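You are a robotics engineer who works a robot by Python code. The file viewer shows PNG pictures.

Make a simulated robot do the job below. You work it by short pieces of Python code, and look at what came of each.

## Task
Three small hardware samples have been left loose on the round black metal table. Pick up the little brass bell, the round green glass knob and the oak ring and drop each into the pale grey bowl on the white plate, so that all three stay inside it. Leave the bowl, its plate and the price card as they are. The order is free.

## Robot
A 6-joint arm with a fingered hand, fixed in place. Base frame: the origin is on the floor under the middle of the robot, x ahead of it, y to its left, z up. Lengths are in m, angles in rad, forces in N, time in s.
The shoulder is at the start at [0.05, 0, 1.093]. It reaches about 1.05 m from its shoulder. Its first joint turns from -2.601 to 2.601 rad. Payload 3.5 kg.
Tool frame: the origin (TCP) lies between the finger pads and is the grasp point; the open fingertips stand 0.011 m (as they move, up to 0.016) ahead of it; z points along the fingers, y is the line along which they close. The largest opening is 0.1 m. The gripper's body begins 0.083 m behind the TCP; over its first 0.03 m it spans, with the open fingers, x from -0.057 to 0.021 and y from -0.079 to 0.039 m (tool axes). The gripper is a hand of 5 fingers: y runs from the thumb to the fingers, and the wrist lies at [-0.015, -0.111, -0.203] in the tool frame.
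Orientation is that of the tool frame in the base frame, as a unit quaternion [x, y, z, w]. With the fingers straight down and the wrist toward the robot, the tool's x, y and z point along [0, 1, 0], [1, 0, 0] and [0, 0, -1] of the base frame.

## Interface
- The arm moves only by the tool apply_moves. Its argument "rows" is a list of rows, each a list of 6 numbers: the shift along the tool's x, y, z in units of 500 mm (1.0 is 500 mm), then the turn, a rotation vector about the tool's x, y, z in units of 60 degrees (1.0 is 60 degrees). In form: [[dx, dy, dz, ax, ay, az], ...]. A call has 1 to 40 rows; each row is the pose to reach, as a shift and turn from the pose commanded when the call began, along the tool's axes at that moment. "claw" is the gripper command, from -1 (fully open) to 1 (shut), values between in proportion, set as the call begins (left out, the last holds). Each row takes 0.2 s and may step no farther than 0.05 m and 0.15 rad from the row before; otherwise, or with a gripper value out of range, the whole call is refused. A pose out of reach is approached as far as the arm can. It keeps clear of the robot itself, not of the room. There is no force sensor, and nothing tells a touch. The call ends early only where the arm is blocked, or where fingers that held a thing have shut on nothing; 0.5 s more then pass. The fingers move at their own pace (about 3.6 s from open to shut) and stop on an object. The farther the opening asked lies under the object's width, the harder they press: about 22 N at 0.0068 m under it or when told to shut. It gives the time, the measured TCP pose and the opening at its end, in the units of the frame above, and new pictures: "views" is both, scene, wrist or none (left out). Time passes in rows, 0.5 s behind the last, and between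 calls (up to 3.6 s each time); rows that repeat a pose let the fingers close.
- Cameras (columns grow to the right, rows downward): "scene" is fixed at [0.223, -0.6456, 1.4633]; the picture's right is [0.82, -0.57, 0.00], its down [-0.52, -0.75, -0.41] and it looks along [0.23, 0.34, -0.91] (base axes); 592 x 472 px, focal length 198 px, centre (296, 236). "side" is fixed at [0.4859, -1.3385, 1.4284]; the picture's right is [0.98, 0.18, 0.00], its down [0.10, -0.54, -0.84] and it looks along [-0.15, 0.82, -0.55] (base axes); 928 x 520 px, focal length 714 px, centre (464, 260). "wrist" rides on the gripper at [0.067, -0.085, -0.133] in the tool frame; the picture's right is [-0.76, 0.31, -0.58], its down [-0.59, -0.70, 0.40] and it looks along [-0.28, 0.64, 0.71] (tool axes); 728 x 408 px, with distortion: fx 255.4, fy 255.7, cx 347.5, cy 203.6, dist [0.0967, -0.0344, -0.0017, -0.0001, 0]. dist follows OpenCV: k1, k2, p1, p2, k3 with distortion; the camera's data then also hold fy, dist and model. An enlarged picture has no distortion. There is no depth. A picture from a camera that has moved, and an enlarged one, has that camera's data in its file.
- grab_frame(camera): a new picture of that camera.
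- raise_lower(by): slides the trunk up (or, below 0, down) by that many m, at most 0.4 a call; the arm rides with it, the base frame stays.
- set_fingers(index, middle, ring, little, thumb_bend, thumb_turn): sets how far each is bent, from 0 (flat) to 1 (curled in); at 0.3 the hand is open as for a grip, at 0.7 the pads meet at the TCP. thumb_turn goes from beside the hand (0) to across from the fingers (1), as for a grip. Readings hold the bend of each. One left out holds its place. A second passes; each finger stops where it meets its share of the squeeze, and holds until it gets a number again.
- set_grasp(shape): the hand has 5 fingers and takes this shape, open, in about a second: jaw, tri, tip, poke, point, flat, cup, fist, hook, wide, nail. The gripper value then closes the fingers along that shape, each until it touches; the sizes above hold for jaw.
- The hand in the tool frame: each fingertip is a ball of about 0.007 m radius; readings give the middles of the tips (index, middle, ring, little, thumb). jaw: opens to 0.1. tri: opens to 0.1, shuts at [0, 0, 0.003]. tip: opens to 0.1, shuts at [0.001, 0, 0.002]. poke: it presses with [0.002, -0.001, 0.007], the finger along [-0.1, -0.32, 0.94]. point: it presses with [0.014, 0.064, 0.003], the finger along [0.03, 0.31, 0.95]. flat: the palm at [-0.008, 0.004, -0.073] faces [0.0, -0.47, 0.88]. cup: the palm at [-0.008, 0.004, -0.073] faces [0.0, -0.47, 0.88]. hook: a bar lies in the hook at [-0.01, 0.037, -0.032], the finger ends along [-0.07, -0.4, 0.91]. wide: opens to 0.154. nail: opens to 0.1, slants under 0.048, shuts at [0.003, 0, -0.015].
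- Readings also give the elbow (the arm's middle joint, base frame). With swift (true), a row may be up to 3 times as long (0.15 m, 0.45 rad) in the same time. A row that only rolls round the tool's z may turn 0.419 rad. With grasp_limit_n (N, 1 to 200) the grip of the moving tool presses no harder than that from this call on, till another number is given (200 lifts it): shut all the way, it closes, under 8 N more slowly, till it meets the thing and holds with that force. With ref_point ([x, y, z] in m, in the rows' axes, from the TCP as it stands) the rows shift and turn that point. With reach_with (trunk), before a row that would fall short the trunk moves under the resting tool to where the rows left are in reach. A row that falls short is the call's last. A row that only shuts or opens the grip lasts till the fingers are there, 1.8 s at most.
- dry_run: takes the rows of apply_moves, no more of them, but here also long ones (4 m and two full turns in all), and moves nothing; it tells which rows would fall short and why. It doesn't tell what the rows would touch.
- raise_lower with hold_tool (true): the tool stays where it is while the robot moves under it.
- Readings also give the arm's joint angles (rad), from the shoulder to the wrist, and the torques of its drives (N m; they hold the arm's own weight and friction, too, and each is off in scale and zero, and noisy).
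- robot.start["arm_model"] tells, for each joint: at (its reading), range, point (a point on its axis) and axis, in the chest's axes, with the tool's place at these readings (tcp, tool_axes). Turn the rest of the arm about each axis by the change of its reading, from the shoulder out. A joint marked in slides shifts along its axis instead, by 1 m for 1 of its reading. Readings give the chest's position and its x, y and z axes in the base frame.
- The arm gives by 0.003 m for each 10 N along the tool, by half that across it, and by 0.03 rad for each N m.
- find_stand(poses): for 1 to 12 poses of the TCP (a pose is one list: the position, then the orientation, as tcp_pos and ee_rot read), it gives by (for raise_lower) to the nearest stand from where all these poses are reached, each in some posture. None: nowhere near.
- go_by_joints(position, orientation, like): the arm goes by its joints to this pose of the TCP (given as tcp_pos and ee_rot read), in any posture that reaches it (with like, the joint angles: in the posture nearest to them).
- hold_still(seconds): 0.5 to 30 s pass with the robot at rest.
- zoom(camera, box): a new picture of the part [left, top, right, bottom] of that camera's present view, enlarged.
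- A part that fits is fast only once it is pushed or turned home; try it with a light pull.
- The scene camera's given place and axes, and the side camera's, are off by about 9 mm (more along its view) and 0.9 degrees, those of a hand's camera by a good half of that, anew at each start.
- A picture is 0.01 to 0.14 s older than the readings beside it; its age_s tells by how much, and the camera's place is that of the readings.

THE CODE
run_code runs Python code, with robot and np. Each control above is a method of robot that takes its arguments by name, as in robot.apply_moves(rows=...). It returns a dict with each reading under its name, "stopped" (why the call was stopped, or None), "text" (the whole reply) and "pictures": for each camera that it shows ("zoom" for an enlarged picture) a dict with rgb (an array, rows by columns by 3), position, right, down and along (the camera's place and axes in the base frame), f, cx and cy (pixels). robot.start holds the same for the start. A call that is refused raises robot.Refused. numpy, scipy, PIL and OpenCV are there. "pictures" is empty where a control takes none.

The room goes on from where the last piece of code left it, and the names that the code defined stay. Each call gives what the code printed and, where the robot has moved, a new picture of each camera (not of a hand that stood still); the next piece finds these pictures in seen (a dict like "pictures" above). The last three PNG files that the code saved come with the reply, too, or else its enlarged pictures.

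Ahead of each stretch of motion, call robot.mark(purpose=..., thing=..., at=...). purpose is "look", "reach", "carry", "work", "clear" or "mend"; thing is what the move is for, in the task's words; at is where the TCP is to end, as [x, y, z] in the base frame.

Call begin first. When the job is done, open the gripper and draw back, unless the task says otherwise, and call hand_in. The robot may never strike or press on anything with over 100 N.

Request:
begin()

```text
The code runs in /workdir/runs/start0.
clock: 0.0
tcp_pos: [0.7354, -0.1084, 1.0319]
ee_rot: [0.707, 0.707, 0.0, -0.001]
width: 0.0997
shape: jaw
bend: [0.3, 0.3, 0.3, 0.3, 0.3, 0.98]
fingertips: [[0.0061, 0.0553, 0.0003], [-0.0111, 0.0572, 0.0039], [-0.0282, 0.0577, 0.0005], [-0.0436, 0.0531, -0.0206], [-0.0007, -0.0582, 0.0034]]
joint angles: [0.211, 1.808, 0.0, 0.124, 0.138, -1.176, -0.223]
joint torques: [0.02, 15.93, -0.46, 7.08, 0.22, 0.59, -0.05]
elbow: [0.5296, -0.1017, 1.2121]
trunk travel left (down, up): [-0.588, 0.122]
chest position: [0.0009, -0.0006, 1.0915]
chest axes: [[1.0, 0.0, -0.0008], [0.0, 1.0, -0.0004], [0.0008, 0.0004, 1.0]]
at 0 s; pictures: scene, wrist, side
```

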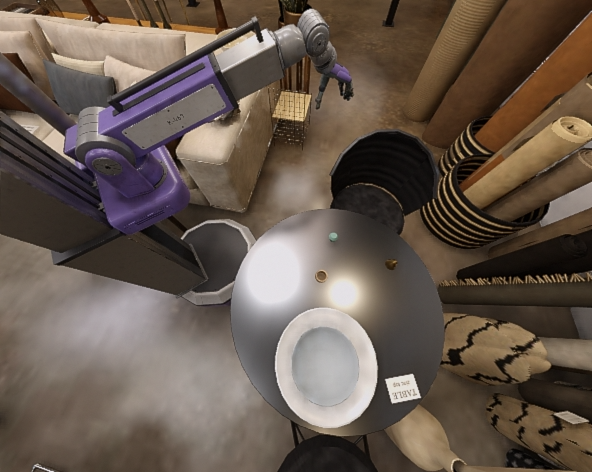

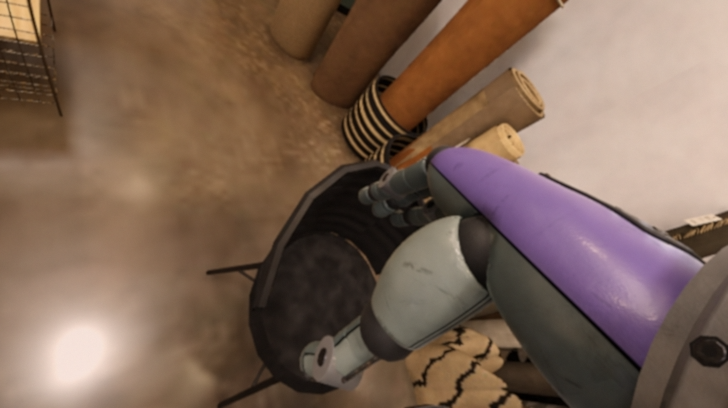

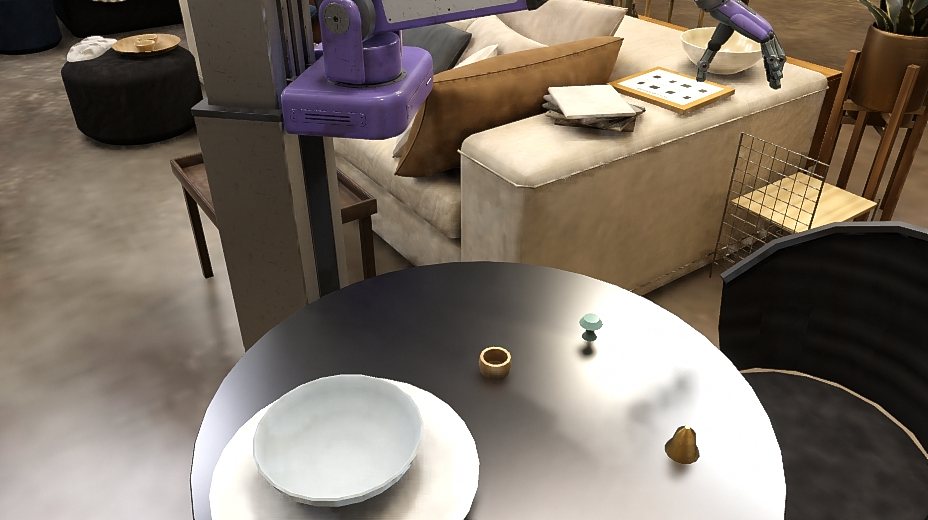

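```python
from PIL import Image
print(robot.start.keys())
print(robot.start['arm_model'])
for k,v in robot.start['pictures'].items():
    print(k,{a:b for a,b in v.items() if a!='rgb'})
Z={}
for nm,box in dict(ring=[455,332,535,392],knob=[550,298,630,358],bell=[642,415,722,475]).items():
    r=robot.zoom(camera='side',box=box)
    p=r['pictures']['zoom']; Z[nm,'side']=p
    print(nm,p['rgb'].shape,{a:b for a,b in p.items() if a!='rgb'})
    Image.fromarray(p['rgb']).save(f'{nm}_side.png')
```

```text
dict_keys(['stopped', 'text', 'clock', 'tcp_pos', 'ee_rot', 'width', 'shape', 'bend', 'fingertips', 'joint angles', 'joint torques', 'elbow', 'trunk travel left (down, up)', 'chest position', 'chest axes', 'pictures', 'arm_model'])
{'at': [0.21206, 1.80851, 0.0, 0.12357, 0.13753, -1.17705, -0.22323], 'range': [[-2.56563, 2.56563], [0.66323, 2.40855], [0.0, 0.0], [0.0, 0.33161], [-2.86234, 2.86234], [-2.00713, 2.00713], [-3.00197, 3.00197]], 'point': [[0.0492, -0.0004, -0.1296], [0.0491, -0.0004, 0.0004], [0.3911, -0.0741, 0.0854], [0.5275, -0.1034, 0.1193], [0.5275, -0.1034, 0.1193], [0.6225, -0.1239, 0.143], [0.6616, -0.1239, 0.0911]], 'axis': [[0.0008, 0.0004, -1.0], [-0.2104, -0.9776, -0.0005], [0.0, 0.0, 0.0], [0.9499, -0.2046, 0.2363], [0.9499, -0.2046, 0.2363], [-0.1768, -0.9751, -0.1338], [0.6025, 0.0003, -0.7981]], 'slides': [False, False, False, True, False, False, False], 'tcp': [0.7339, -0.1088, -0.0599], 'tool_axes': [[0.0, 1.0, 0.0004], [1.0, 0.0, 0.0008], [0.0008, 0.0004, -1.0]]}
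scene {'position': array([ 0.223 , -0.6456,  1.4633]), 'right': array([ 0.8238, -0.5668,  0.    ]), 'down': array([-0.5168, -0.7511, -0.4107]), 'along': array([ 0.2328,  0.3383, -0.9118]), 'f': 198.4, 'cx': 296.0, 'cy': 236.0, 'age_s': 0.094}
wrist {'position': array([ 0.6509, -0.0411,  1.1659]), 'right': array([ 0.3059, -0.7583,  0.5757]), 'down': array([-0.7043, -0.5871, -0.3991]), 'along': array([ 0.6406, -0.2834, -0.7137]), 'f': 255.4, 'cx': 347.5, 'cy': 203.6, 'fy': 255.7, 'dist': array([ 0.0967, -0.0344, -0.0017, -0.0001,  0.    ]), 'model': 'radial', 'age_s': 0.092}
side {'position': array([ 0.4859, -1.3385,  1.4284]), 'right': array([0.9843, 0.1763, 0.    ]), 'down': array([ 0.0965, -0.5387, -0.8369]), 'along': array([-0.1475,  0.8238, -0.5473]), 'f': 714.3, 'cx': 464.0, 'cy': 260.0, 'age_s': 0.118}
ring (520, 928, 3) {'position': array([ 0.4859, -1.3385,  1.4284]), 'right': array([0.9843, 0.1763, 0.    ]), 'down': array([ 0.0965, -0.5387, -0.8369]), 'along': array([-0.1475,  0.8238, -0.5473]), 'f': 6191.0, 'cx': 195.3, 'cy': -624.0, 'age_s': 0.118}
knob (520, 928, 3) {'position': array([ 0.4859, -1.3385,  1.4284]), 'right': array([0.9843, 0.1763, 0.    ]), 'down': array([ 0.0965, -0.5387, -0.8369]), 'along': array([-0.1475,  0.8238, -0.5473]), 'f': 6191.0, 'cx': -628.0, 'cy': -329.3, 'age_s': 0.118}
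bell (520, 928, 3) {'position': array([ 0.4859, -1.3385,  1.4284]), 'right': array([0.9843, 0.1763, 0.    ]), 'down': array([ 0.0965, -0.5387, -0.8369]), 'along': array([-0.1475,  0.8238, -0.5473]), 'f': 6191.0, 'cx': -1425.3, 'cy': -1343.3, 'age_s': 0.118}
at 0 s; pictures: ring_side.png, knob_side.png, bell_side.png
```

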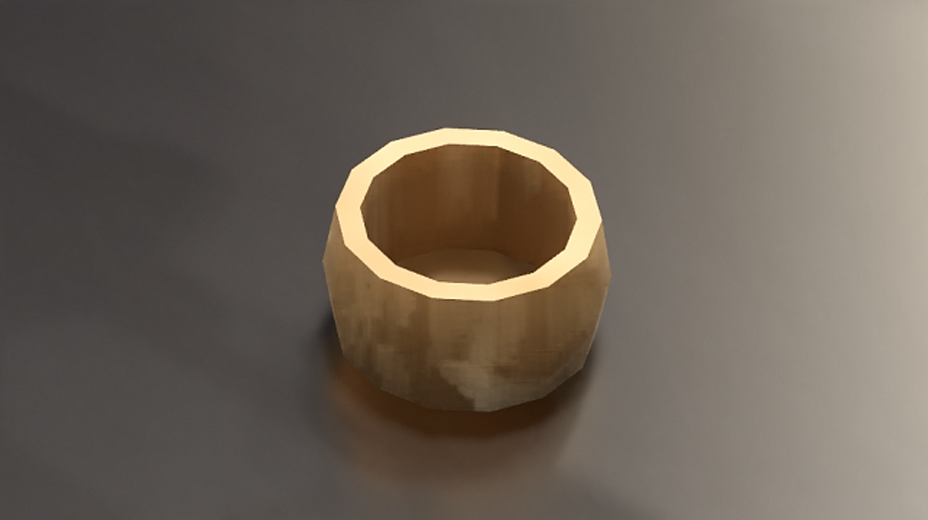

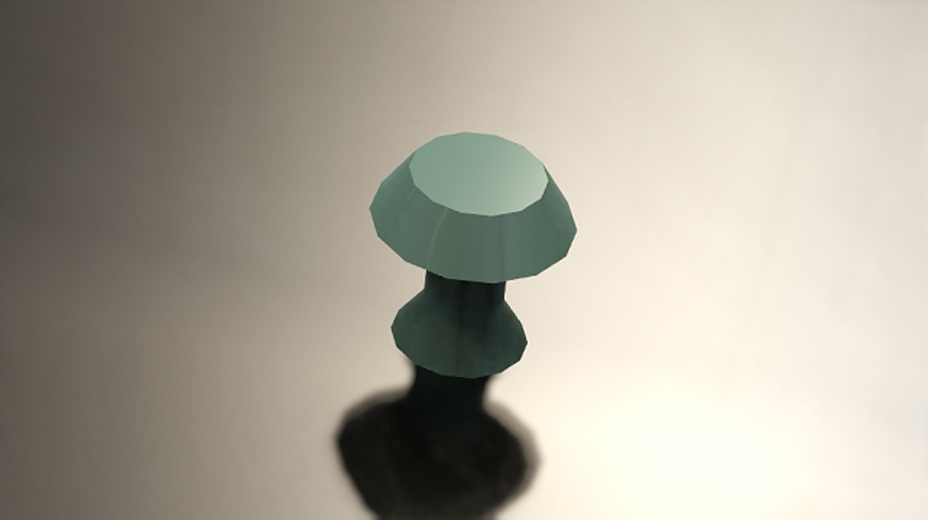

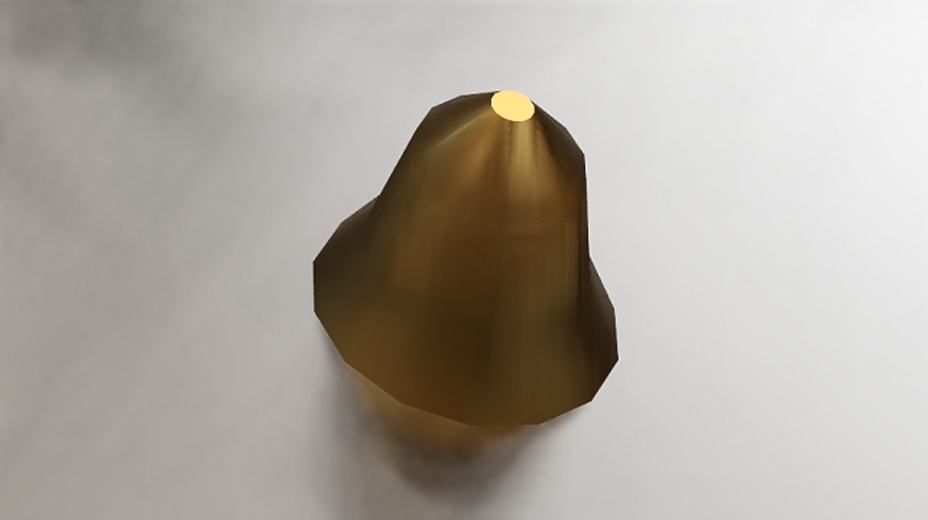

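```python
for nm,box in dict(ring=[301,260,341,292],knob=[313,222,353,254],bell=[371,249,411,281]).items():
    r=robot.zoom(camera='scene',box=box)
    p=r['pictures']['zoom']; Z[nm,'scene']=p
    print(nm,p['rgb'].shape,{a:b for a,b in p.items() if a in('f','cx','cy')})
    Image.fromarray(p['rgb']).save(f'{nm}_scene.png')
```

```text
ring (472, 592, 3) {'f': 2926.2, 'cx': -72.8, 'cy': -354.0}
knob (472, 592, 3) {'f': 2926.2, 'cx': -249.8, 'cy': 206.5}
bell (472, 592, 3) {'f': 2926.2, 'cx': -1105.2, 'cy': -191.8}
at 0 s; pictures: ring_scene.png, knob_scene.png, bell_scene.png
```

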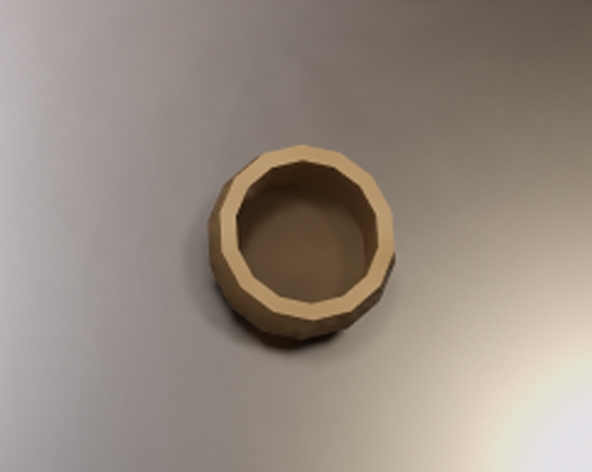

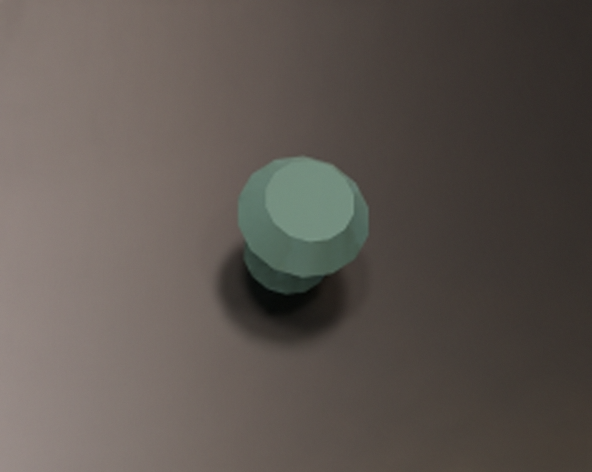

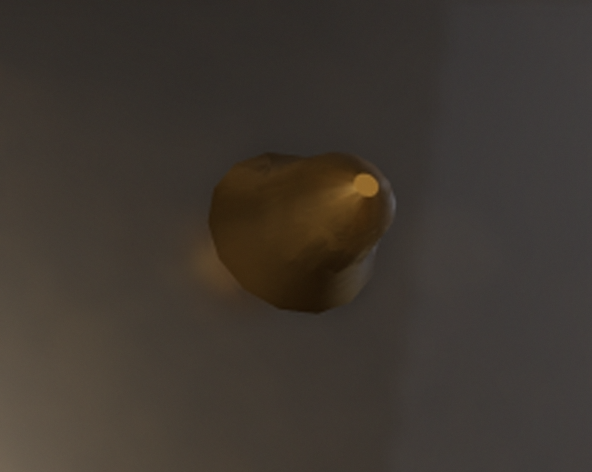

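```python
from scipy.spatial.transform import Rotation as R
def ray(p,u,v):
    d=np.array(p['along'])+np.array(p['right'])*(u-p['cx'])/p['f']+np.array(p['down'])*(v-p['cy'])/p.get('fy',p['f'])
    return np.array(p['position']),d/np.linalg.norm(d)
def tri(rs):
    A=np.zeros((3,3));b=np.zeros(3)
    for o,d in rs:
        M=np.eye(3)-np.outer(d,d);A+=M;b+=M@o
    x=np.linalg.solve(A,b)
    return x,[np.linalg.norm(np.cross(x-o,d)) for o,d in rs]
def onz(p,u,v,z):
    o,d=ray(p,u,v);return o+d*(z-o[2])/d[2]
def proj(p,X):
    d=np.array(X)-p['position']
    z=d@p['along']
    return np.array([p['cx']+p['f']*(d@p['right'])/z,p['cy']+p.get('fy',p['f'])*(d@p['down'])/z]).T
np.set_printoptions(precision=4,suppress=True)
pts={'ringtop':('ring',(468.5,213.5),(307,232)),'knobtop':('knob',(479,173.5),(309.5,201)),'knobmid':('knob',(473.5,219),(303.5,216.5)),'knobbase':('knob',(459,335),(287,254)),'belltop':('bell',(513,105.5),(365.5,185))}
for k,(nm,a,b) in pts.items():
    print(k,tri([ray(Z[nm,'side'],*a),ray(Z[nm,'scene'],*b)]))
for nm,cam,box in [('bowl','side',[200,360,490,520]),('bowl','scene',[250,300,430,440]),('hand','side',[670,0,810,100])]:
    p=robot.zoom(camera=cam,box=box)['pictures']['zoom']; Z[nm,cam]=p
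    print(nm,p['rgb'].shape,{a:b for a,b in p.items() if a in('f','cx','cy')})
    Image.fromarray(p['rgb']).save(f'{nm}_{cam}.png')
```

```text
ringtop (array([ 0.3923, -0.5637,  0.7535]), [np.float64(0.0006741648346183238), np.float64(0.0006741648346184121)])
knobtop (array([ 0.5235, -0.4682,  0.7675]), [np.float64(0.0016454843969095176), np.float64(0.001645484396909431)])
knobmid (array([ 0.5235, -0.4683,  0.7577]), [np.float64(0.0016020211957320188), np.float64(0.001602021195732063)])
knobbase (array([ 0.5237, -0.4681,  0.7316]), [np.float64(0.001440359858741526), np.float64(0.0014403598587415104)])
belltop (array([ 0.6441, -0.6756,  0.771 ]), [np.float64(0.004134213871601031), np.float64(0.004134213871600913)])
bowl (520, 928, 3) {'f': 2285.9, 'cx': 844.8, 'cy': -312.0}
bowl (472, 592, 3) {'f': 652.5, 'cx': 151.3, 'cy': -204.7}
hand (520, 928, 3) {'f': 3714.6, 'cx': -971.2, 'cy': 1352.0}
at 0 s; pictures: bowl_side.png, bowl_scene.png, hand_side.png
```

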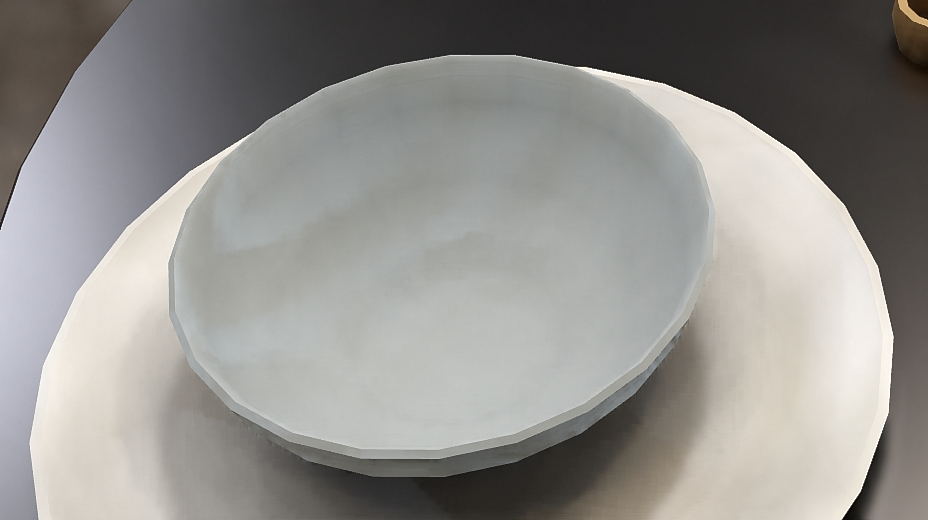

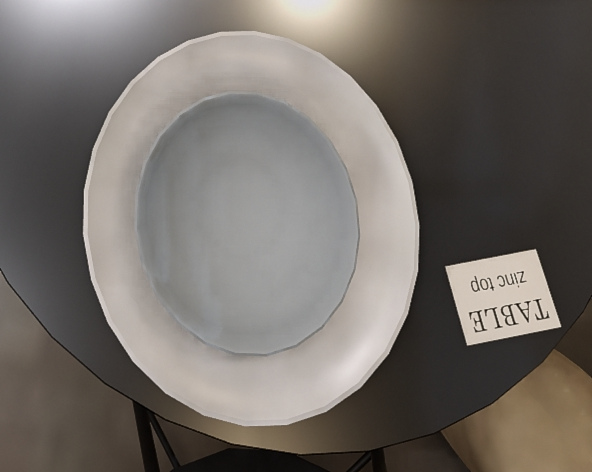

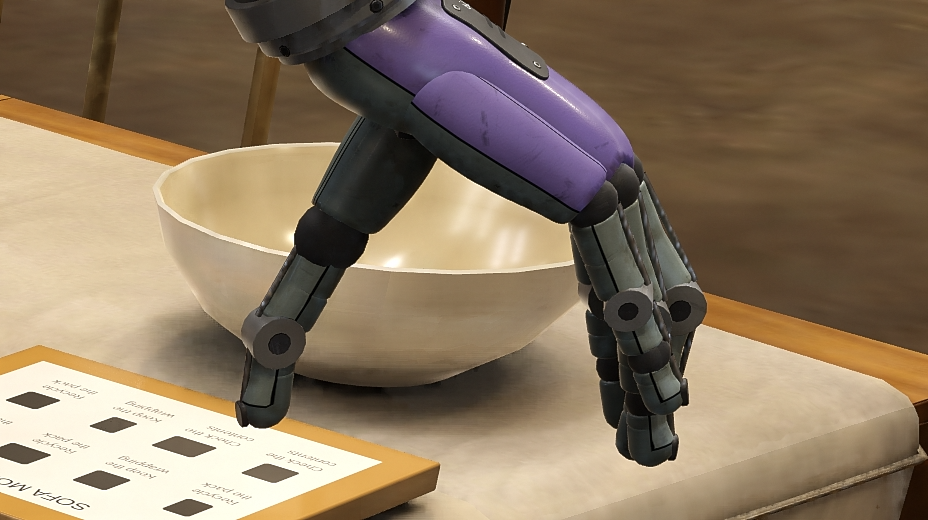

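```python
from PIL import ImageDraw
S=robot.start
def tips_base(st):
    Rm=R.from_quat(st['ee_rot']).as_matrix()
    return np.array(st['tcp_pos'])+np.array(st['fingertips'])@Rm.T
def overlay(p,Xs,name,rad=0.007):
    im=Image.fromarray(p['rgb']).copy();d=ImageDraw.Draw(im)
    for X in Xs:
        u,v=proj(p,X); r=p['f']*rad/((np.array(X)-p['position'])@p['along'])
        d.ellipse([u-r,v-r,u+r,v+r],outline=(255,0,0))
    im.save(name)
T=tips_base(S)
print([proj(Z['hand','side'],t) for t in T])
overlay(Z['hand','side'],T,'o1.png')
p=robot.zoom(camera='scene',box=[300,60,370,116])['pictures']['zoom'];Z['hand','scene']=p
print([proj(p,t) for t in T])
overlay(p,T,'o2.png')
# bowl rim
from scipy.optimize import least_squares
rs=[(168,265),(185,212),(255,131),(320,90),(385,66),(450,55),(515,56),(577,67),(630,91),(673,122),(703,162),(716,210),(712,262),(688,316),(646,368),(588,410),(520,441),(442,457),(366,458),(296,443),(235,410),(192,369),(170,317)]
rc=[(230,93),(262,95),(290,106),(317,127),(340,158),(354,193),(360,231),(355,270),(343,302),(323,328),(297,347),(267,355),(237,353),(205,342),(178,320),(156,290),(141,255),(136,215),(140,178),(153,143),(175,117),(200,100)]
for z in np.arange(0.77,0.85,0.01):
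    out=[]
    for cam,ps in(('side',rs),('scene',rc)):
        P=np.array([onz(Z['bowl',cam],u,v,z) for u,v in ps])
        f=least_squares(lambda c:np.hypot(P[:,0]-c[0],P[:,1]-c[1])-c[2],[*P.mean(0)[:2],.1])
        out.append((f.x,round(np.std(f.fun),4)))
    print(round(z,3),out)
def w(p,a,b,z): return np.linalg.norm(onz(p,*a,z)-onz(p,*b,z))
print('ring top',w(Z['ring','side'],(335,207),(602,221),.7535),'mid',w(Z['ring','side'],(323,262),(611,277),.742))
print('knob',w(Z['knob','side'],(370,208),(577,230),.7577),w(Z['knob','side'],(391,328),(527,342),.7316),w(Z['knob','side'],(410,166),(549,180),.7675))
for u,v in [(313,262),(314,311),(346,362),(405,402),(476,424),(538,424),(591,401),(619,358),(615,309),(342,222)]:
    print(onz(Z['bell','side'],u,v,.731)[:2]-onz(Z['bell','side'],513,105.5,.771)[:2])
```

```text
[array([644.7507, 402.3527]), array([658.1627, 431.6612]), array([672.562 , 439.5597]), array([683.0486, 388.7759]), array([279.0586, 397.529 ])]
[array([343.6584, 248.4166]), array([371.4789, 276.5318]), array([400.7299, 288.2261]), array([429.5193, 256.0881]), array([138.7021, 360.311 ])]
0.77 [(array([ 0.2252, -0.7544,  0.1037]), np.float64(0.0005)), (array([ 0.2358, -0.7797,  0.1008]), np.float64(0.0008))]
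0.78 [(array([ 0.2292, -0.7633,  0.1022]), np.float64(0.0005)), (array([ 0.2356, -0.7778,  0.0993]), np.float64(0.0008))]
0.79 [(array([ 0.2332, -0.7722,  0.1006]), np.float64(0.0005)), (array([ 0.2354, -0.7759,  0.0979]), np.float64(0.0008))]
0.8 [(array([ 0.2371, -0.781 ,  0.099 ]), np.float64(0.0005)), (array([ 0.2352, -0.7739,  0.0964]), np.float64(0.0008))]
0.81 [(array([ 0.2411, -0.7899,  0.0974]), np.float64(0.0004)), (array([ 0.235, -0.772,  0.095]), np.float64(0.0008))]
0.82 [(array([ 0.245 , -0.7988,  0.0959]), np.float64(0.0004)), (array([ 0.2348, -0.7701,  0.0935]), np.float64(0.0007))]
0.83 [(array([ 0.249 , -0.8076,  0.0943]), np.float64(0.0004)), (array([ 0.2347, -0.7681,  0.092 ]), np.float64(0.0007))]
0.84 [(array([ 0.253 , -0.8165,  0.0927]), np.float64(0.0004)), (array([ 0.2345, -0.7662,  0.0906]), np.float64(0.0007))]
ring top 0.04407016464643511 mid 0.04780136728234275
knob 0.0357043216069187 0.023773524774151684 0.023856659233764916
[-0.0217  0.0033]
[-0.0221 -0.0062]
[-0.018  -0.0152]
[-0.0101 -0.0213]
[-0.0004 -0.0237]
[ 0.0084 -0.0221]
[ 0.0162 -0.0164]
[ 0.021  -0.0075]
[0.0213 0.0019]
[-0.017   0.0121]
at 0 s; pictures: o1.png, o2.png
```

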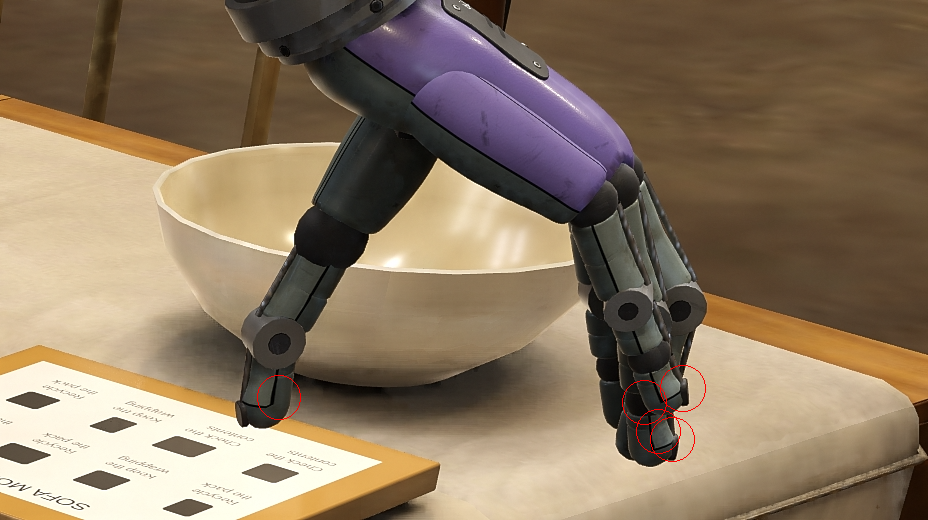

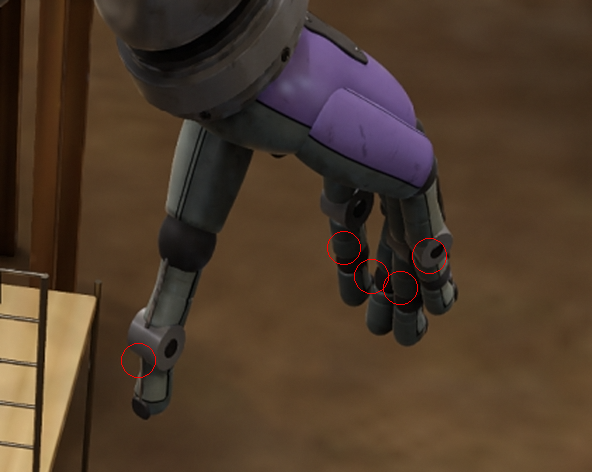

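```python
known=[]  # (cam, pic, uv, X)
for i,uv in {0:(624,407),2:(652,444),3:(663,393),4:(263,405)}.items(): known.append(('side',Z['hand','side'],uv,T[i]))
for i,uv in {0:(354,291),1:(380,320),2:(409,331),3:(439,299),4:(150,401)}.items(): known.append(('scene',Z['hand','scene'],uv,T[i]))
def corr(p,c):
    q=dict(p);Rm=R.from_rotvec(c[3:6]).as_matrix()
    q['position']=np.array(p['position'])+c[:3]
    for k in('right','down','along'): q[k]=Rm@np.array(p[k])
    return q
def err(p,uv,X):
    o,d=ray(p,*uv); e=(X-o)-d*((X-o)@d); return e
names=list(pts)
def solve():
    def res(x):
        C={'side':x[:6],'scene':x[6:12]};r=[]
        for c in C.values(): r+=list(c[:3]/0.006)+list(c[3:]/0.009)
        for cam,p,uv,X in known: r+=list(err(corr(p,C[cam]),uv,X)/0.0015)
        for i,k in enumerate(names):
            nm,a,b=pts[k];X=x[12+3*i:15+3*i]
            r+=list(err(corr(Z[nm,'side'],C['side']),a,X)/0.0004)+list(err(corr(Z[nm,'scene'],C['scene']),b,X)/0.0004)
        bx=x[-4:]
        for cam,ps in(('side',rs),('scene',rc)):
            q=corr(Z['bowl',cam],C[cam])
            P=np.array([onz(q,u,v,bx[2]) for u,v in ps])
            r+=list((np.hypot(P[:,0]-bx[0],P[:,1]-bx[1])-bx[3])/0.003)
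        return np.array(r)
    x0=np.r_[np.zeros(12),np.concatenate([tri([ray(Z[pts[k][0],'side'],*pts[k][1]),ray(Z[pts[k][0],'scene'],*pts[k][2])])[0] for k in names]),.235,-.775,.793,.099]
    f=least_squares(res,x0,x_scale=0.01)
    sd=np.sqrt(np.diag(np.linalg.inv(f.jac.T@f.jac)))
    print('cost',f.cost,'side',f.x[:6],'scene',f.x[6:12])
    P={k:f.x[12+3*i:15+3*i] for i,k in enumerate(names)}
    for i,k in enumerate(names): print(k,P[k],sd[12+3*i:15+3*i])
    print('bowl',f.x[-4:])
    P['bowl']=f.x[-4:]
    return {'side':f.x[:6],'scene':f.x[6:12]},P
C,P=solve()
def ori(yaw_deg):
    return R.from_euler('z',yaw_deg,degrees=True)*R.from_matrix(np.array([[0,1,0],[1,0,0],[0,0,-1]]).T)
st=S
def torows(poses,st):
    p0=np.array(st['tcp_pos']);R0=R.from_quat(st['ee_rot'])
    return [[*map(float,R0.inv().apply(p-p0)/0.5),*map(float,(R0.inv()*r).as_rotvec()/np.radians(60))] for p,r in poses]
test=[(np.array([.52,-.468,.81]),ori(-35)),(np.array([.52,-.468,.745]),ori(-35)),(np.array([.235,-.775,.86]),ori(-60)),(np.array([.235,-.775,.78]),ori(-60)),(np.array([.39,-.56,.745]),ori(-50)),(np.array([.648,-.676,.81]),ori(-48)),(np.array([.648,-.676,.745]),ori(-48))]
print(robot.dry_run(rows=torows(test,st))['text'])
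```

```text
cost 5.645105372675165 side [-0.0014  0.0024 -0.0041  0.0041 -0.0012 -0.0057] scene [-0.0003  0.0007  0.0117  0.0005 -0.0052  0.0107]
ringtop [ 0.397  -0.5598  0.7544] [0.0027 0.0029 0.0038]
knobtop [ 0.5294 -0.4609  0.7664] [0.0024 0.0025 0.003 ]
knobmid [ 0.5294 -0.4611  0.7566] [0.0024 0.0025 0.0031]
knobbase [ 0.5295 -0.4609  0.7305] [0.0025 0.0026 0.0032]
belltop [ 0.6503 -0.6716  0.7731] [0.0029 0.0025 0.0031]
bowl [ 0.2401 -0.7753  0.7988  0.0987]
every row is in reach
fingertips at the last pose, as now bent (base frame): [[0.689, -0.713, 0.746], [0.678, -0.726, 0.742], [0.665, -0.738, 0.746], [0.651, -0.745, 0.767], [0.609, -0.633, 0.743]]
at 0 s; pictures: scene, wrist, side
```

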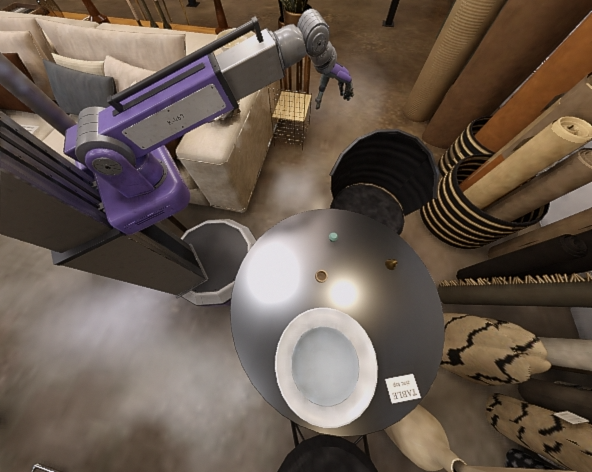

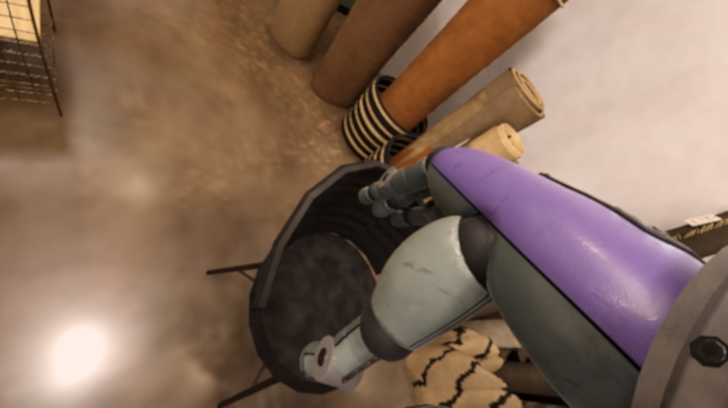

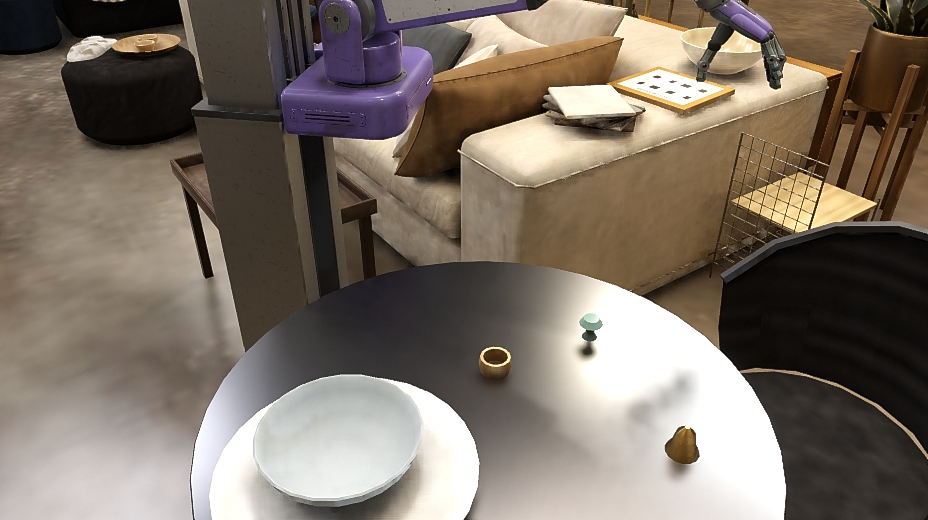

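```python
from scipy.spatial.transform import Slerp
from scipy.special import comb
def bez(ctrl,n=400):
    ctrl=np.array(ctrl,float);k=len(ctrl)-1;t=np.linspace(0,1,n)[:,None]
    return sum(comb(k,i)*t**i*(1-t)**(k-i)*ctrl[i] for i in range(k+1))
def plan(st,ctrl,rot,vmax=0.04,nmin=3):
    p0=np.array(st['tcp_pos']);R0=R.from_quat(st['ee_rot'])
    B=bez([p0]+list(ctrl));s=np.r_[0,np.cumsum(np.linalg.norm(np.diff(B,axis=0),axis=1))]
    ang=(R0.inv()*rot).magnitude()
    n=int(max(nmin,np.ceil(1.5*s[-1]/vmax),np.ceil(1.5*ang/0.12)))
    t=np.arange(1,n+1)/n;u=3*t**2-2*t**3
    sl=Slerp([0,1],R.concatenate([R0,rot]))
    return [(np.array([np.interp(a*s[-1],s,B[:,j]) for j in range(3)]),sl(min(a,1))) for a in u]
def claw_of(wd): return float(np.clip(1-2*wd/0.1,-1,1))
def show(r):
    print({k:r[k] for k in('stopped','clock','tcp_pos','ee_rot','width','bend','fingertips','joint angles','joint torques') if k in r})
def go(ctrl,rot,vmax=0.04,nmin=3,**kw):
    global st
    r=robot.apply_moves(rows=torows(plan(st,ctrl,rot,vmax,nmin),st),**kw);st=r;show(r);return r
knob=P['knobmid'].copy()
Rk=ori(-35)
pre=np.array([knob[0],knob[1],0.80])+Rk.apply([0.002,0,0])
robot.mark(purpose='reach',thing='round green glass knob',at=[float(pre[0]),float(pre[1]),0.752])
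st=robot.set_grasp(shape='tri');show(st)
go([pre+[0,0,0.12],pre],Rk,claw=claw_of(0.07))
```

```text
{'stopped': None, 'clock': 0.9, 'tcp_pos': [0.7351, -0.1085, 1.032], 'ee_rot': [0.707, 0.707, -0.001, -0.001], 'width': 0.0999, 'bend': [0.31, 0.3, 0.9, 0.91, 0.29, 0.98], 'fingertips': [[0.0094, 0.0548, -0.0011], [-0.0087, 0.0567, 0.0043], [-0.0229, -0.0154, -0.0333], [-0.0351, -0.0128, -0.041], [-0.0007, -0.0582, 0.0034]], 'joint angles': [0.213, 1.808, 0.0, 0.124, 0.136, -1.178, -0.223], 'joint torques': [0.27, 16.34, -0.45, 6.85, 0.27, 0.66, -0.05]}
{'stopped': None, 'clock': 5.8, 'tcp_pos': [0.5302, -0.4589, 0.7989], 'ee_rot': [0.887, 0.461, 0.001, 0.0], 'width': 0.0702, 'bend': [0.42, 0.42, 0.94, 0.96, 0.42, 0.99], 'fingertips': [[0.0087, 0.0422, 0.0039], [-0.0088, 0.042, 0.0034], [-0.0235, -0.017, -0.0417], [-0.0328, -0.0157, -0.0493], [0.0003, -0.0427, 0.0025]], 'joint angles': [0.82, 1.41, 0.0, 0.084, 0.182, -0.78, -0.297], 'joint torques': [0.06, 15.42, -0.86, -4.38, 0.34, 0.61, -0.03]}
at 6 s; pictures: scene, wrist, side
```

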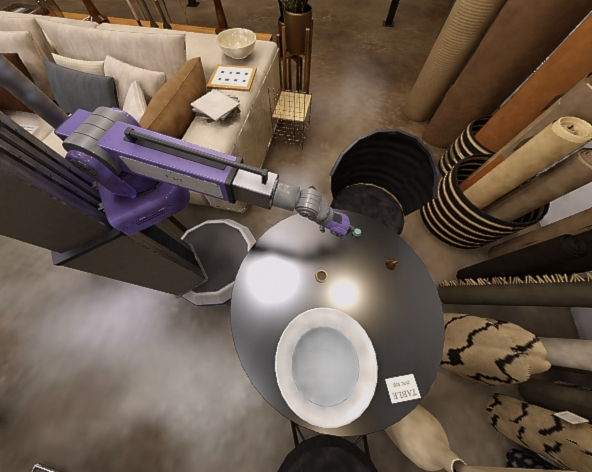

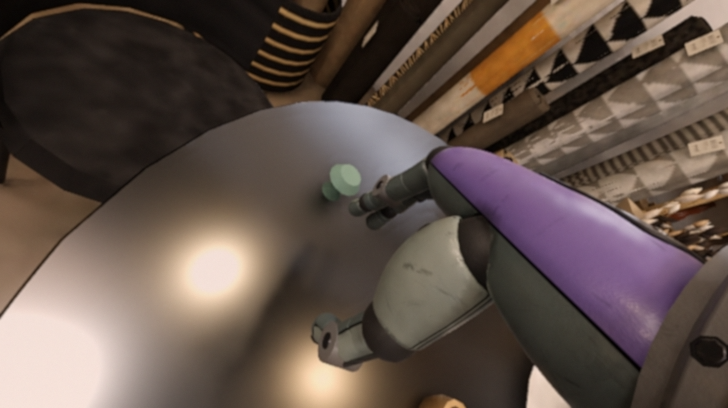

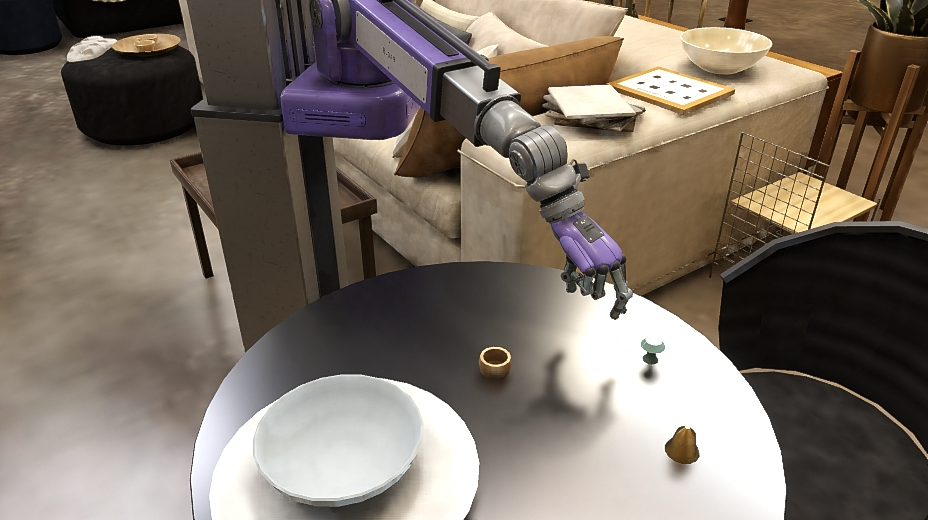

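```python
for nm,cam,box in [('knob2','side',[612,321,692,381]),('knob2','scene',[337,217,377,249]),('knob2','wrist',[292,150,402,230])]:
    r=robot.zoom(camera=cam,box=box);p=r['pictures']['zoom']; Z[nm,cam]=p
    print(nm,r.get('clock'),p['rgb'].shape,{a:b for a,b in p.items() if a!='rgb'})
    Image.fromarray(p['rgb']).save(f'{nm}_{cam}.png')
```

```text
knob2 None (520, 928, 3) {'position': array([ 0.4859, -1.3385,  1.4284]), 'right': array([0.9843, 0.1763, 0.    ]), 'down': array([ 0.0965, -0.5387, -0.8369]), 'along': array([-0.1475,  0.8238, -0.5473]), 'f': 6191.0, 'cx': -1165.3, 'cy': -528.7, 'age_s': 0.115}
knob2 None (472, 592, 3) {'position': array([ 0.223 , -0.6456,  1.4633]), 'right': array([ 0.8238, -0.5668,  0.    ]), 'down': array([-0.5168, -0.7511, -0.4107]), 'along': array([ 0.2328,  0.3383, -0.9118]), 'f': 2926.2, 'cx': -603.8, 'cy': 280.2, 'age_s': 0.091}
knob2 None (409, 728, 3) {'position': array([ 0.4992, -0.3545,  0.9337]), 'right': array([-0.1864, -0.7961,  0.5757]), 'down': array([-0.9122, -0.0773, -0.4024]), 'along': array([ 0.3649, -0.6002, -0.7118]), 'f': 1311.8, 'cx': 366.5, 'cy': 273.2, 'age_s': 0.088}
at 6 s; pictures: knob2_side.png, knob2_scene.png, knob2_wrist.png
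```

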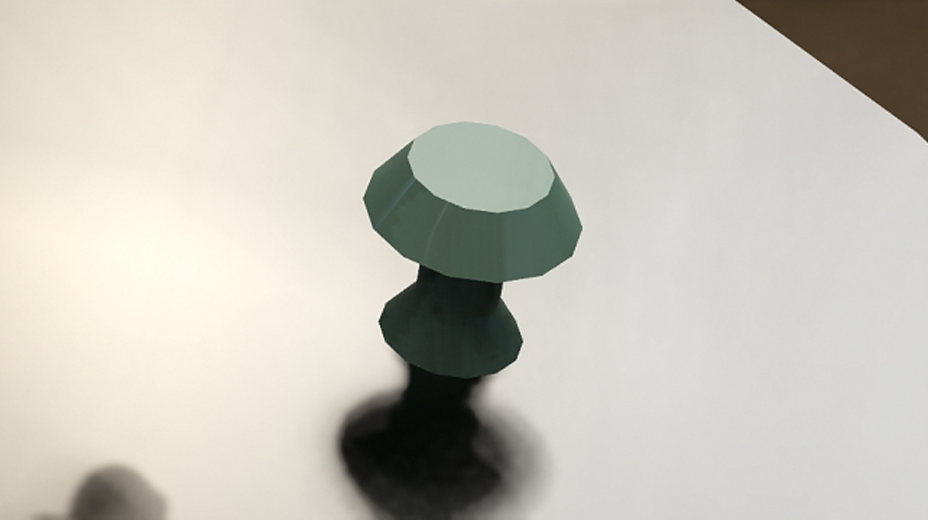

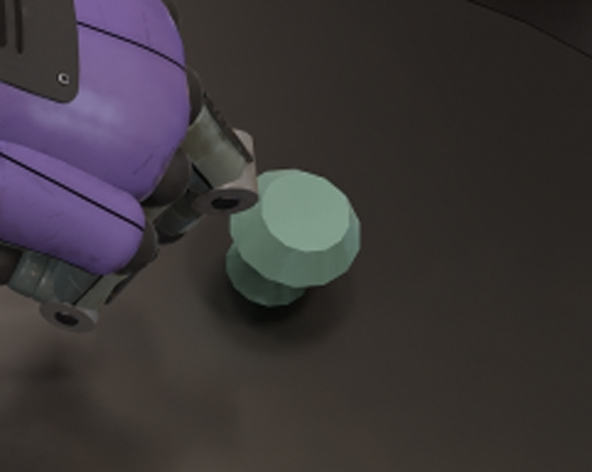

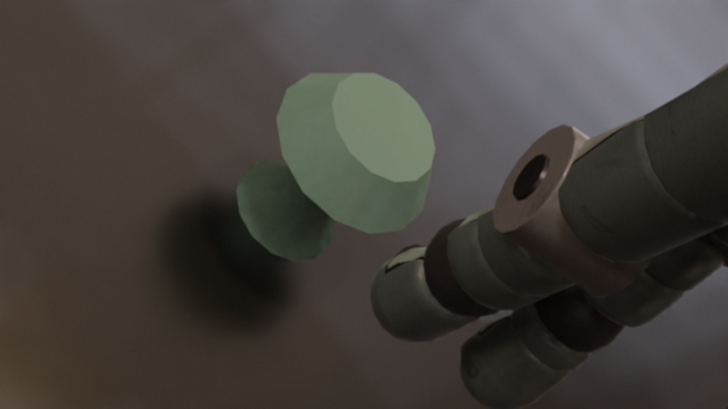

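```python
pts['k2top']=('knob2',(481,167),(305.5,212.5))
pts['k2mid']=('knob2',(472.5,213.5),(295.5,228))
pts['k2base']=('knob2',(451,331),(268,268))
names=list(pts)
C,P=solve()
T2=tips_base(st);st2=st
pw=Z['knob2','wrist']
print('wrist pred',[proj(pw,P[k]) for k in('k2top','k2mid','k2base')],[proj(pw,t) for t in T2[:2]])
p=robot.zoom(camera='side',box=[540,250,660,330])['pictures']['zoom'];Z['hand2','side']=p
overlay(corr(p,C['side']),T2,'o1.png');print([proj(corr(p,C['side']),t) for t in T2])
p=robot.zoom(camera='wrist',box=[200,150,620,408])['pictures']['zoom'];Z['hand2','wrist']=p
overlay(p,list(T2)+[P['k2top'],P['ringtop']],'o2.png');print([proj(p,t) for t in T2])
```

```text
cost 5.785965705680424 side [-0.0011  0.0025 -0.004   0.0041 -0.0007 -0.0057] scene [-0.0007  0.0006  0.0115  0.0004 -0.0057  0.0106]
ringtop [ 0.3969 -0.5599  0.7547] [0.0027 0.0028 0.0036]
knobtop [ 0.5293 -0.4611  0.7667] [0.0023 0.0024 0.0029]
knobmid [ 0.5293 -0.4613  0.7568] [0.0024 0.0025 0.0029]
knobbase [ 0.5294 -0.4611  0.7308] [0.0025 0.0025 0.003 ]
belltop [ 0.6502 -0.6717  0.7733] [0.0029 0.0025 0.003 ]
k2top [ 0.6189 -0.4992  0.7671] [0.0024 0.0023 0.0027]
k2mid [ 0.619  -0.4992  0.7571] [0.0024 0.0023 0.0027]
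k2base [ 0.619  -0.4989  0.7311] [0.0025 0.0024 0.0029]
bowl [ 0.24   -0.7753  0.7991  0.0986]
wrist pred [array([350.3235, 110.2217]), array([321.5094, 134.7487]), array([251.8914, 194.1532])] [array([391.6242, 278.7565]), array([478.7171, 345.1436])]
[array([603.8405, 400.8094]), array([558.0323, 432.4317]), array([321.7785, 185.3267]), array([303.6913, 176.17  ]), array([279.3795, 256.4377])]
[array([278.9402,  88.8782]), array([306.8115, 110.1233]), array([383.2726, 220.1552]), array([421.951 , 226.8209]), array([227.2724, 275.9571])]
at 6 s; pictures: o1.png, o2.png
```

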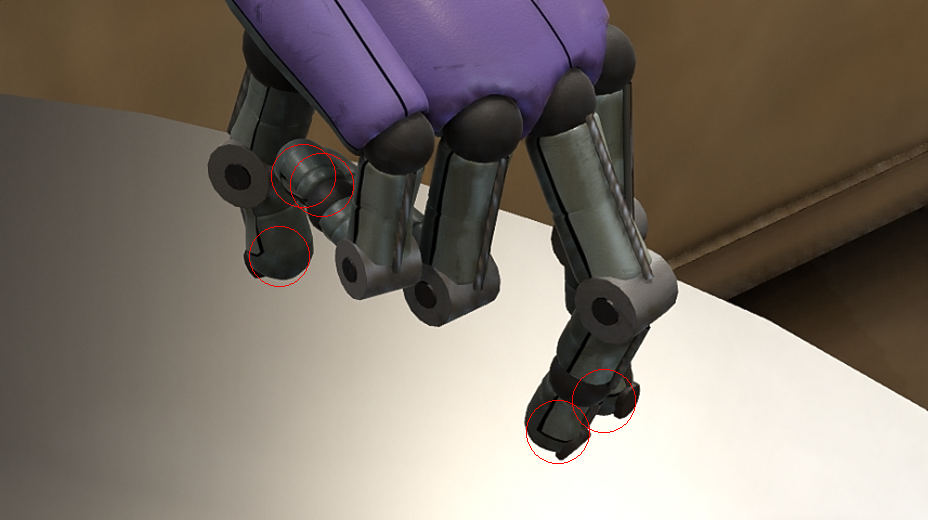

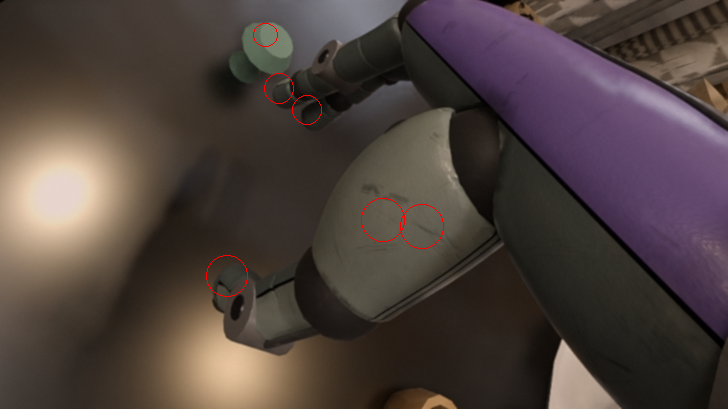

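```python
for i,uv in {0:(607,388),1:(557,420),4:(281,249)}.items(): known.append(('side',Z['hand2','side'],uv,T2[i]))
wknown=[(pw,st2,(411,300),T2[0]),(pw,st2,(500,369),T2[1]),(Z['hand2','wrist'],st2,(234,282),T2[4])]
wobs=[(pw,st2,(383.5,127),'k2top'),(pw,st2,(353.5,153),'k2mid'),(pw,st2,(286,210),'k2base')]
def wc(p,s,c):
    Rt=R.from_quat(s['ee_rot']);return corr(p,np.r_[Rt.apply(c[:3]),Rt.apply(c[3:])])
def solve():
    names=list(pts)
    def res(x):
        C={'side':x[:6],'scene':x[6:12]};r=[];cw=x[12:18]
        for c in C.values(): r+=list(c[:3]/0.006)+list(c[3:]/0.009)
        r+=list(cw[:3]/0.0035)+list(cw[3:]/0.0055)
        for cam,p,uv,X in known: r+=list(err(corr(p,C[cam]),uv,X)/0.0015)
        for p,s,uv,X in wknown: r+=list(err(wc(p,s,cw),uv,X)/0.001)
        XX={k:x[18+3*i:21+3*i] for i,k in enumerate(names)}
        for p,s,uv,k in wobs: r+=list(err(wc(p,s,cw),uv,XX[k])/0.0007)
        for k in names:
            nm,a,b=pts[k];X=XX[k]
            r+=list(err(corr(Z[nm,'side'],C['side']),a,X)/0.0004)+list(err(corr(Z[nm,'scene'],C['scene']),b,X)/0.0004)
        bx=x[-4:]
        for cam,ps in(('side',rs),('scene',rc)):
            q=corr(Z['bowl',cam],C[cam])
            P=np.array([onz(q,u,v,bx[2]) for u,v in ps])
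            r+=list((np.hypot(P[:,0]-bx[0],P[:,1]-bx[1])-bx[3])/0.003)
        return np.array(r)
    x0=np.r_[np.zeros(18),np.concatenate([tri([ray(Z[pts[k][0],'side'],*pts[k][1]),ray(Z[pts[k][0],'scene'],*pts[k][2])])[0] for k in names]),.235,-.775,.793,.099]
    f=least_squares(res,x0,x_scale=0.01)
    sd=np.sqrt(np.diag(np.linalg.inv(f.jac.T@f.jac)))
    print('cost',f.cost,'side',f.x[:6],'scene',f.x[6:12],'wrist',f.x[12:18])
    P={k:f.x[18+3*i:21+3*i] for i,k in enumerate(names)}
    for i,k in enumerate(names): print(k,P[k],sd[18+3*i:21+3*i])
    print('bowl',f.x[-4:]);P['bowl']=f.x[-4:]
    return {'side':f.x[:6],'scene':f.x[6:12],'wrist':f.x[12:18]},P
C,P=solve()
```

```text
cost 9.336631988711137 side [-0.0006 -0.0024 -0.0005  0.0023 -0.0019 -0.0038] scene [-0.0034 -0.0026  0.0136 -0.0021 -0.0083  0.013 ] wrist [ 0.0036  0.0006 -0.0004  0.0012  0.0018 -0.0035]
ringtop [ 0.3965 -0.5642  0.755 ] [0.0009 0.0014 0.0015]
knobtop [ 0.529  -0.4648  0.7668] [0.0007 0.0011 0.0011]
knobmid [ 0.5291 -0.465   0.757 ] [0.0008 0.0011 0.0011]
knobbase [ 0.5292 -0.4649  0.7309] [0.0008 0.0011 0.0012]
belltop [ 0.6508 -0.6758  0.7742] [0.001  0.0011 0.0012]
k2top [ 0.6191 -0.5028  0.7675] [0.0007 0.0009 0.0009]
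k2mid [ 0.6191 -0.5028  0.7574] [0.0008 0.0009 0.0009]
k2base [ 0.6191 -0.5028  0.7316] [0.0008 0.0009 0.001 ]
bowl [ 0.2396 -0.7805  0.7997  0.0989]
at 6 s; pictures: none, as the robot has not moved
```

```python
knob=P['k2mid'].copy()
Rk=ori(-37)
g=np.array([knob[0],knob[1],0.755])
robot.mark(purpose='reach',thing='round green glass knob',at=[float(a) for a in g])
up=np.array([g[0],g[1],0.803])
pl=plan(st,[up,up,up,g],Rk,0.022)
for p_,r_ in pl: print(p_-g)
go([up,up,up,g],Rk,vmax=0.022)
def look(X,tag,half=(60,40),cams=('side','wrist')):
    for cam in cams:
        if cam=='wrist':
            p=robot.zoom(camera='wrist',box=[180,170,520,390])['pictures']['zoom'];q=wc(p,st,C['wrist'])
        else:
            u,v=proj(corr(S['pictures'][cam],C[cam]),X)
            h=half if cam=='side' else (half[0]*.5,half[1]*.6)
            H,W=S['pictures'][cam]['rgb'].shape[:2]
            p=robot.zoom(camera=cam,box=[int(max(0,u-h[0])),int(max(0,v-h[1])),int(min(W,u+h[0])),int(min(H,v+h[1]))])['pictures']['zoom'];q=corr(p,C[cam])
        Z[tag,cam]=p;Q[tag,cam]=q
        Image.fromarray(p['rgb']).save(f'{tag}_{cam}.png');print(cam,'proj',proj(q,X))
Q={}
look(P['k2top'],'kg')
```

```text
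[-0.0854  0.0421  0.0441]
[-0.0759  0.0374  0.0445]
[-0.0618  0.0305  0.0451]
[-0.0447  0.0221  0.0459]
[-0.0262  0.0129  0.0466]
[-0.0076  0.0038  0.0455]
[-0.0002  0.0001  0.0303]
[-0.      0.      0.0146]
[-0.      0.      0.0039]
[0. 0. 0.]
{'stopped': None, 'clock': 8.0, 'tcp_pos': [0.6187, -0.5024, 0.7557], 'ee_rot': [0.895, 0.446, 0.001, -0.001], 'width': 0.0702, 'bend': [0.42, 0.42, 0.94, 0.96, 0.42, 0.99], 'fingertips': [[0.0087, 0.0422, 0.0039], [-0.0088, 0.042, 0.0034], [-0.0235, -0.017, -0.0417], [-0.0328, -0.0157, -0.0493], [0.0003, -0.0427, 0.0025]], 'joint angles': [0.761, 1.368, 0.0, 0.183, 0.108, -0.73, -0.171], 'joint torques': [0.32, 17.64, -0.77, -5.37, 0.24, 0.81, 0.01]}
side proj [464.191  261.6965]
wrist proj [386.6275 161.1478]
at 8 s; pictures: scene, wrist, side, kg_side.png, kg_wrist.png
```

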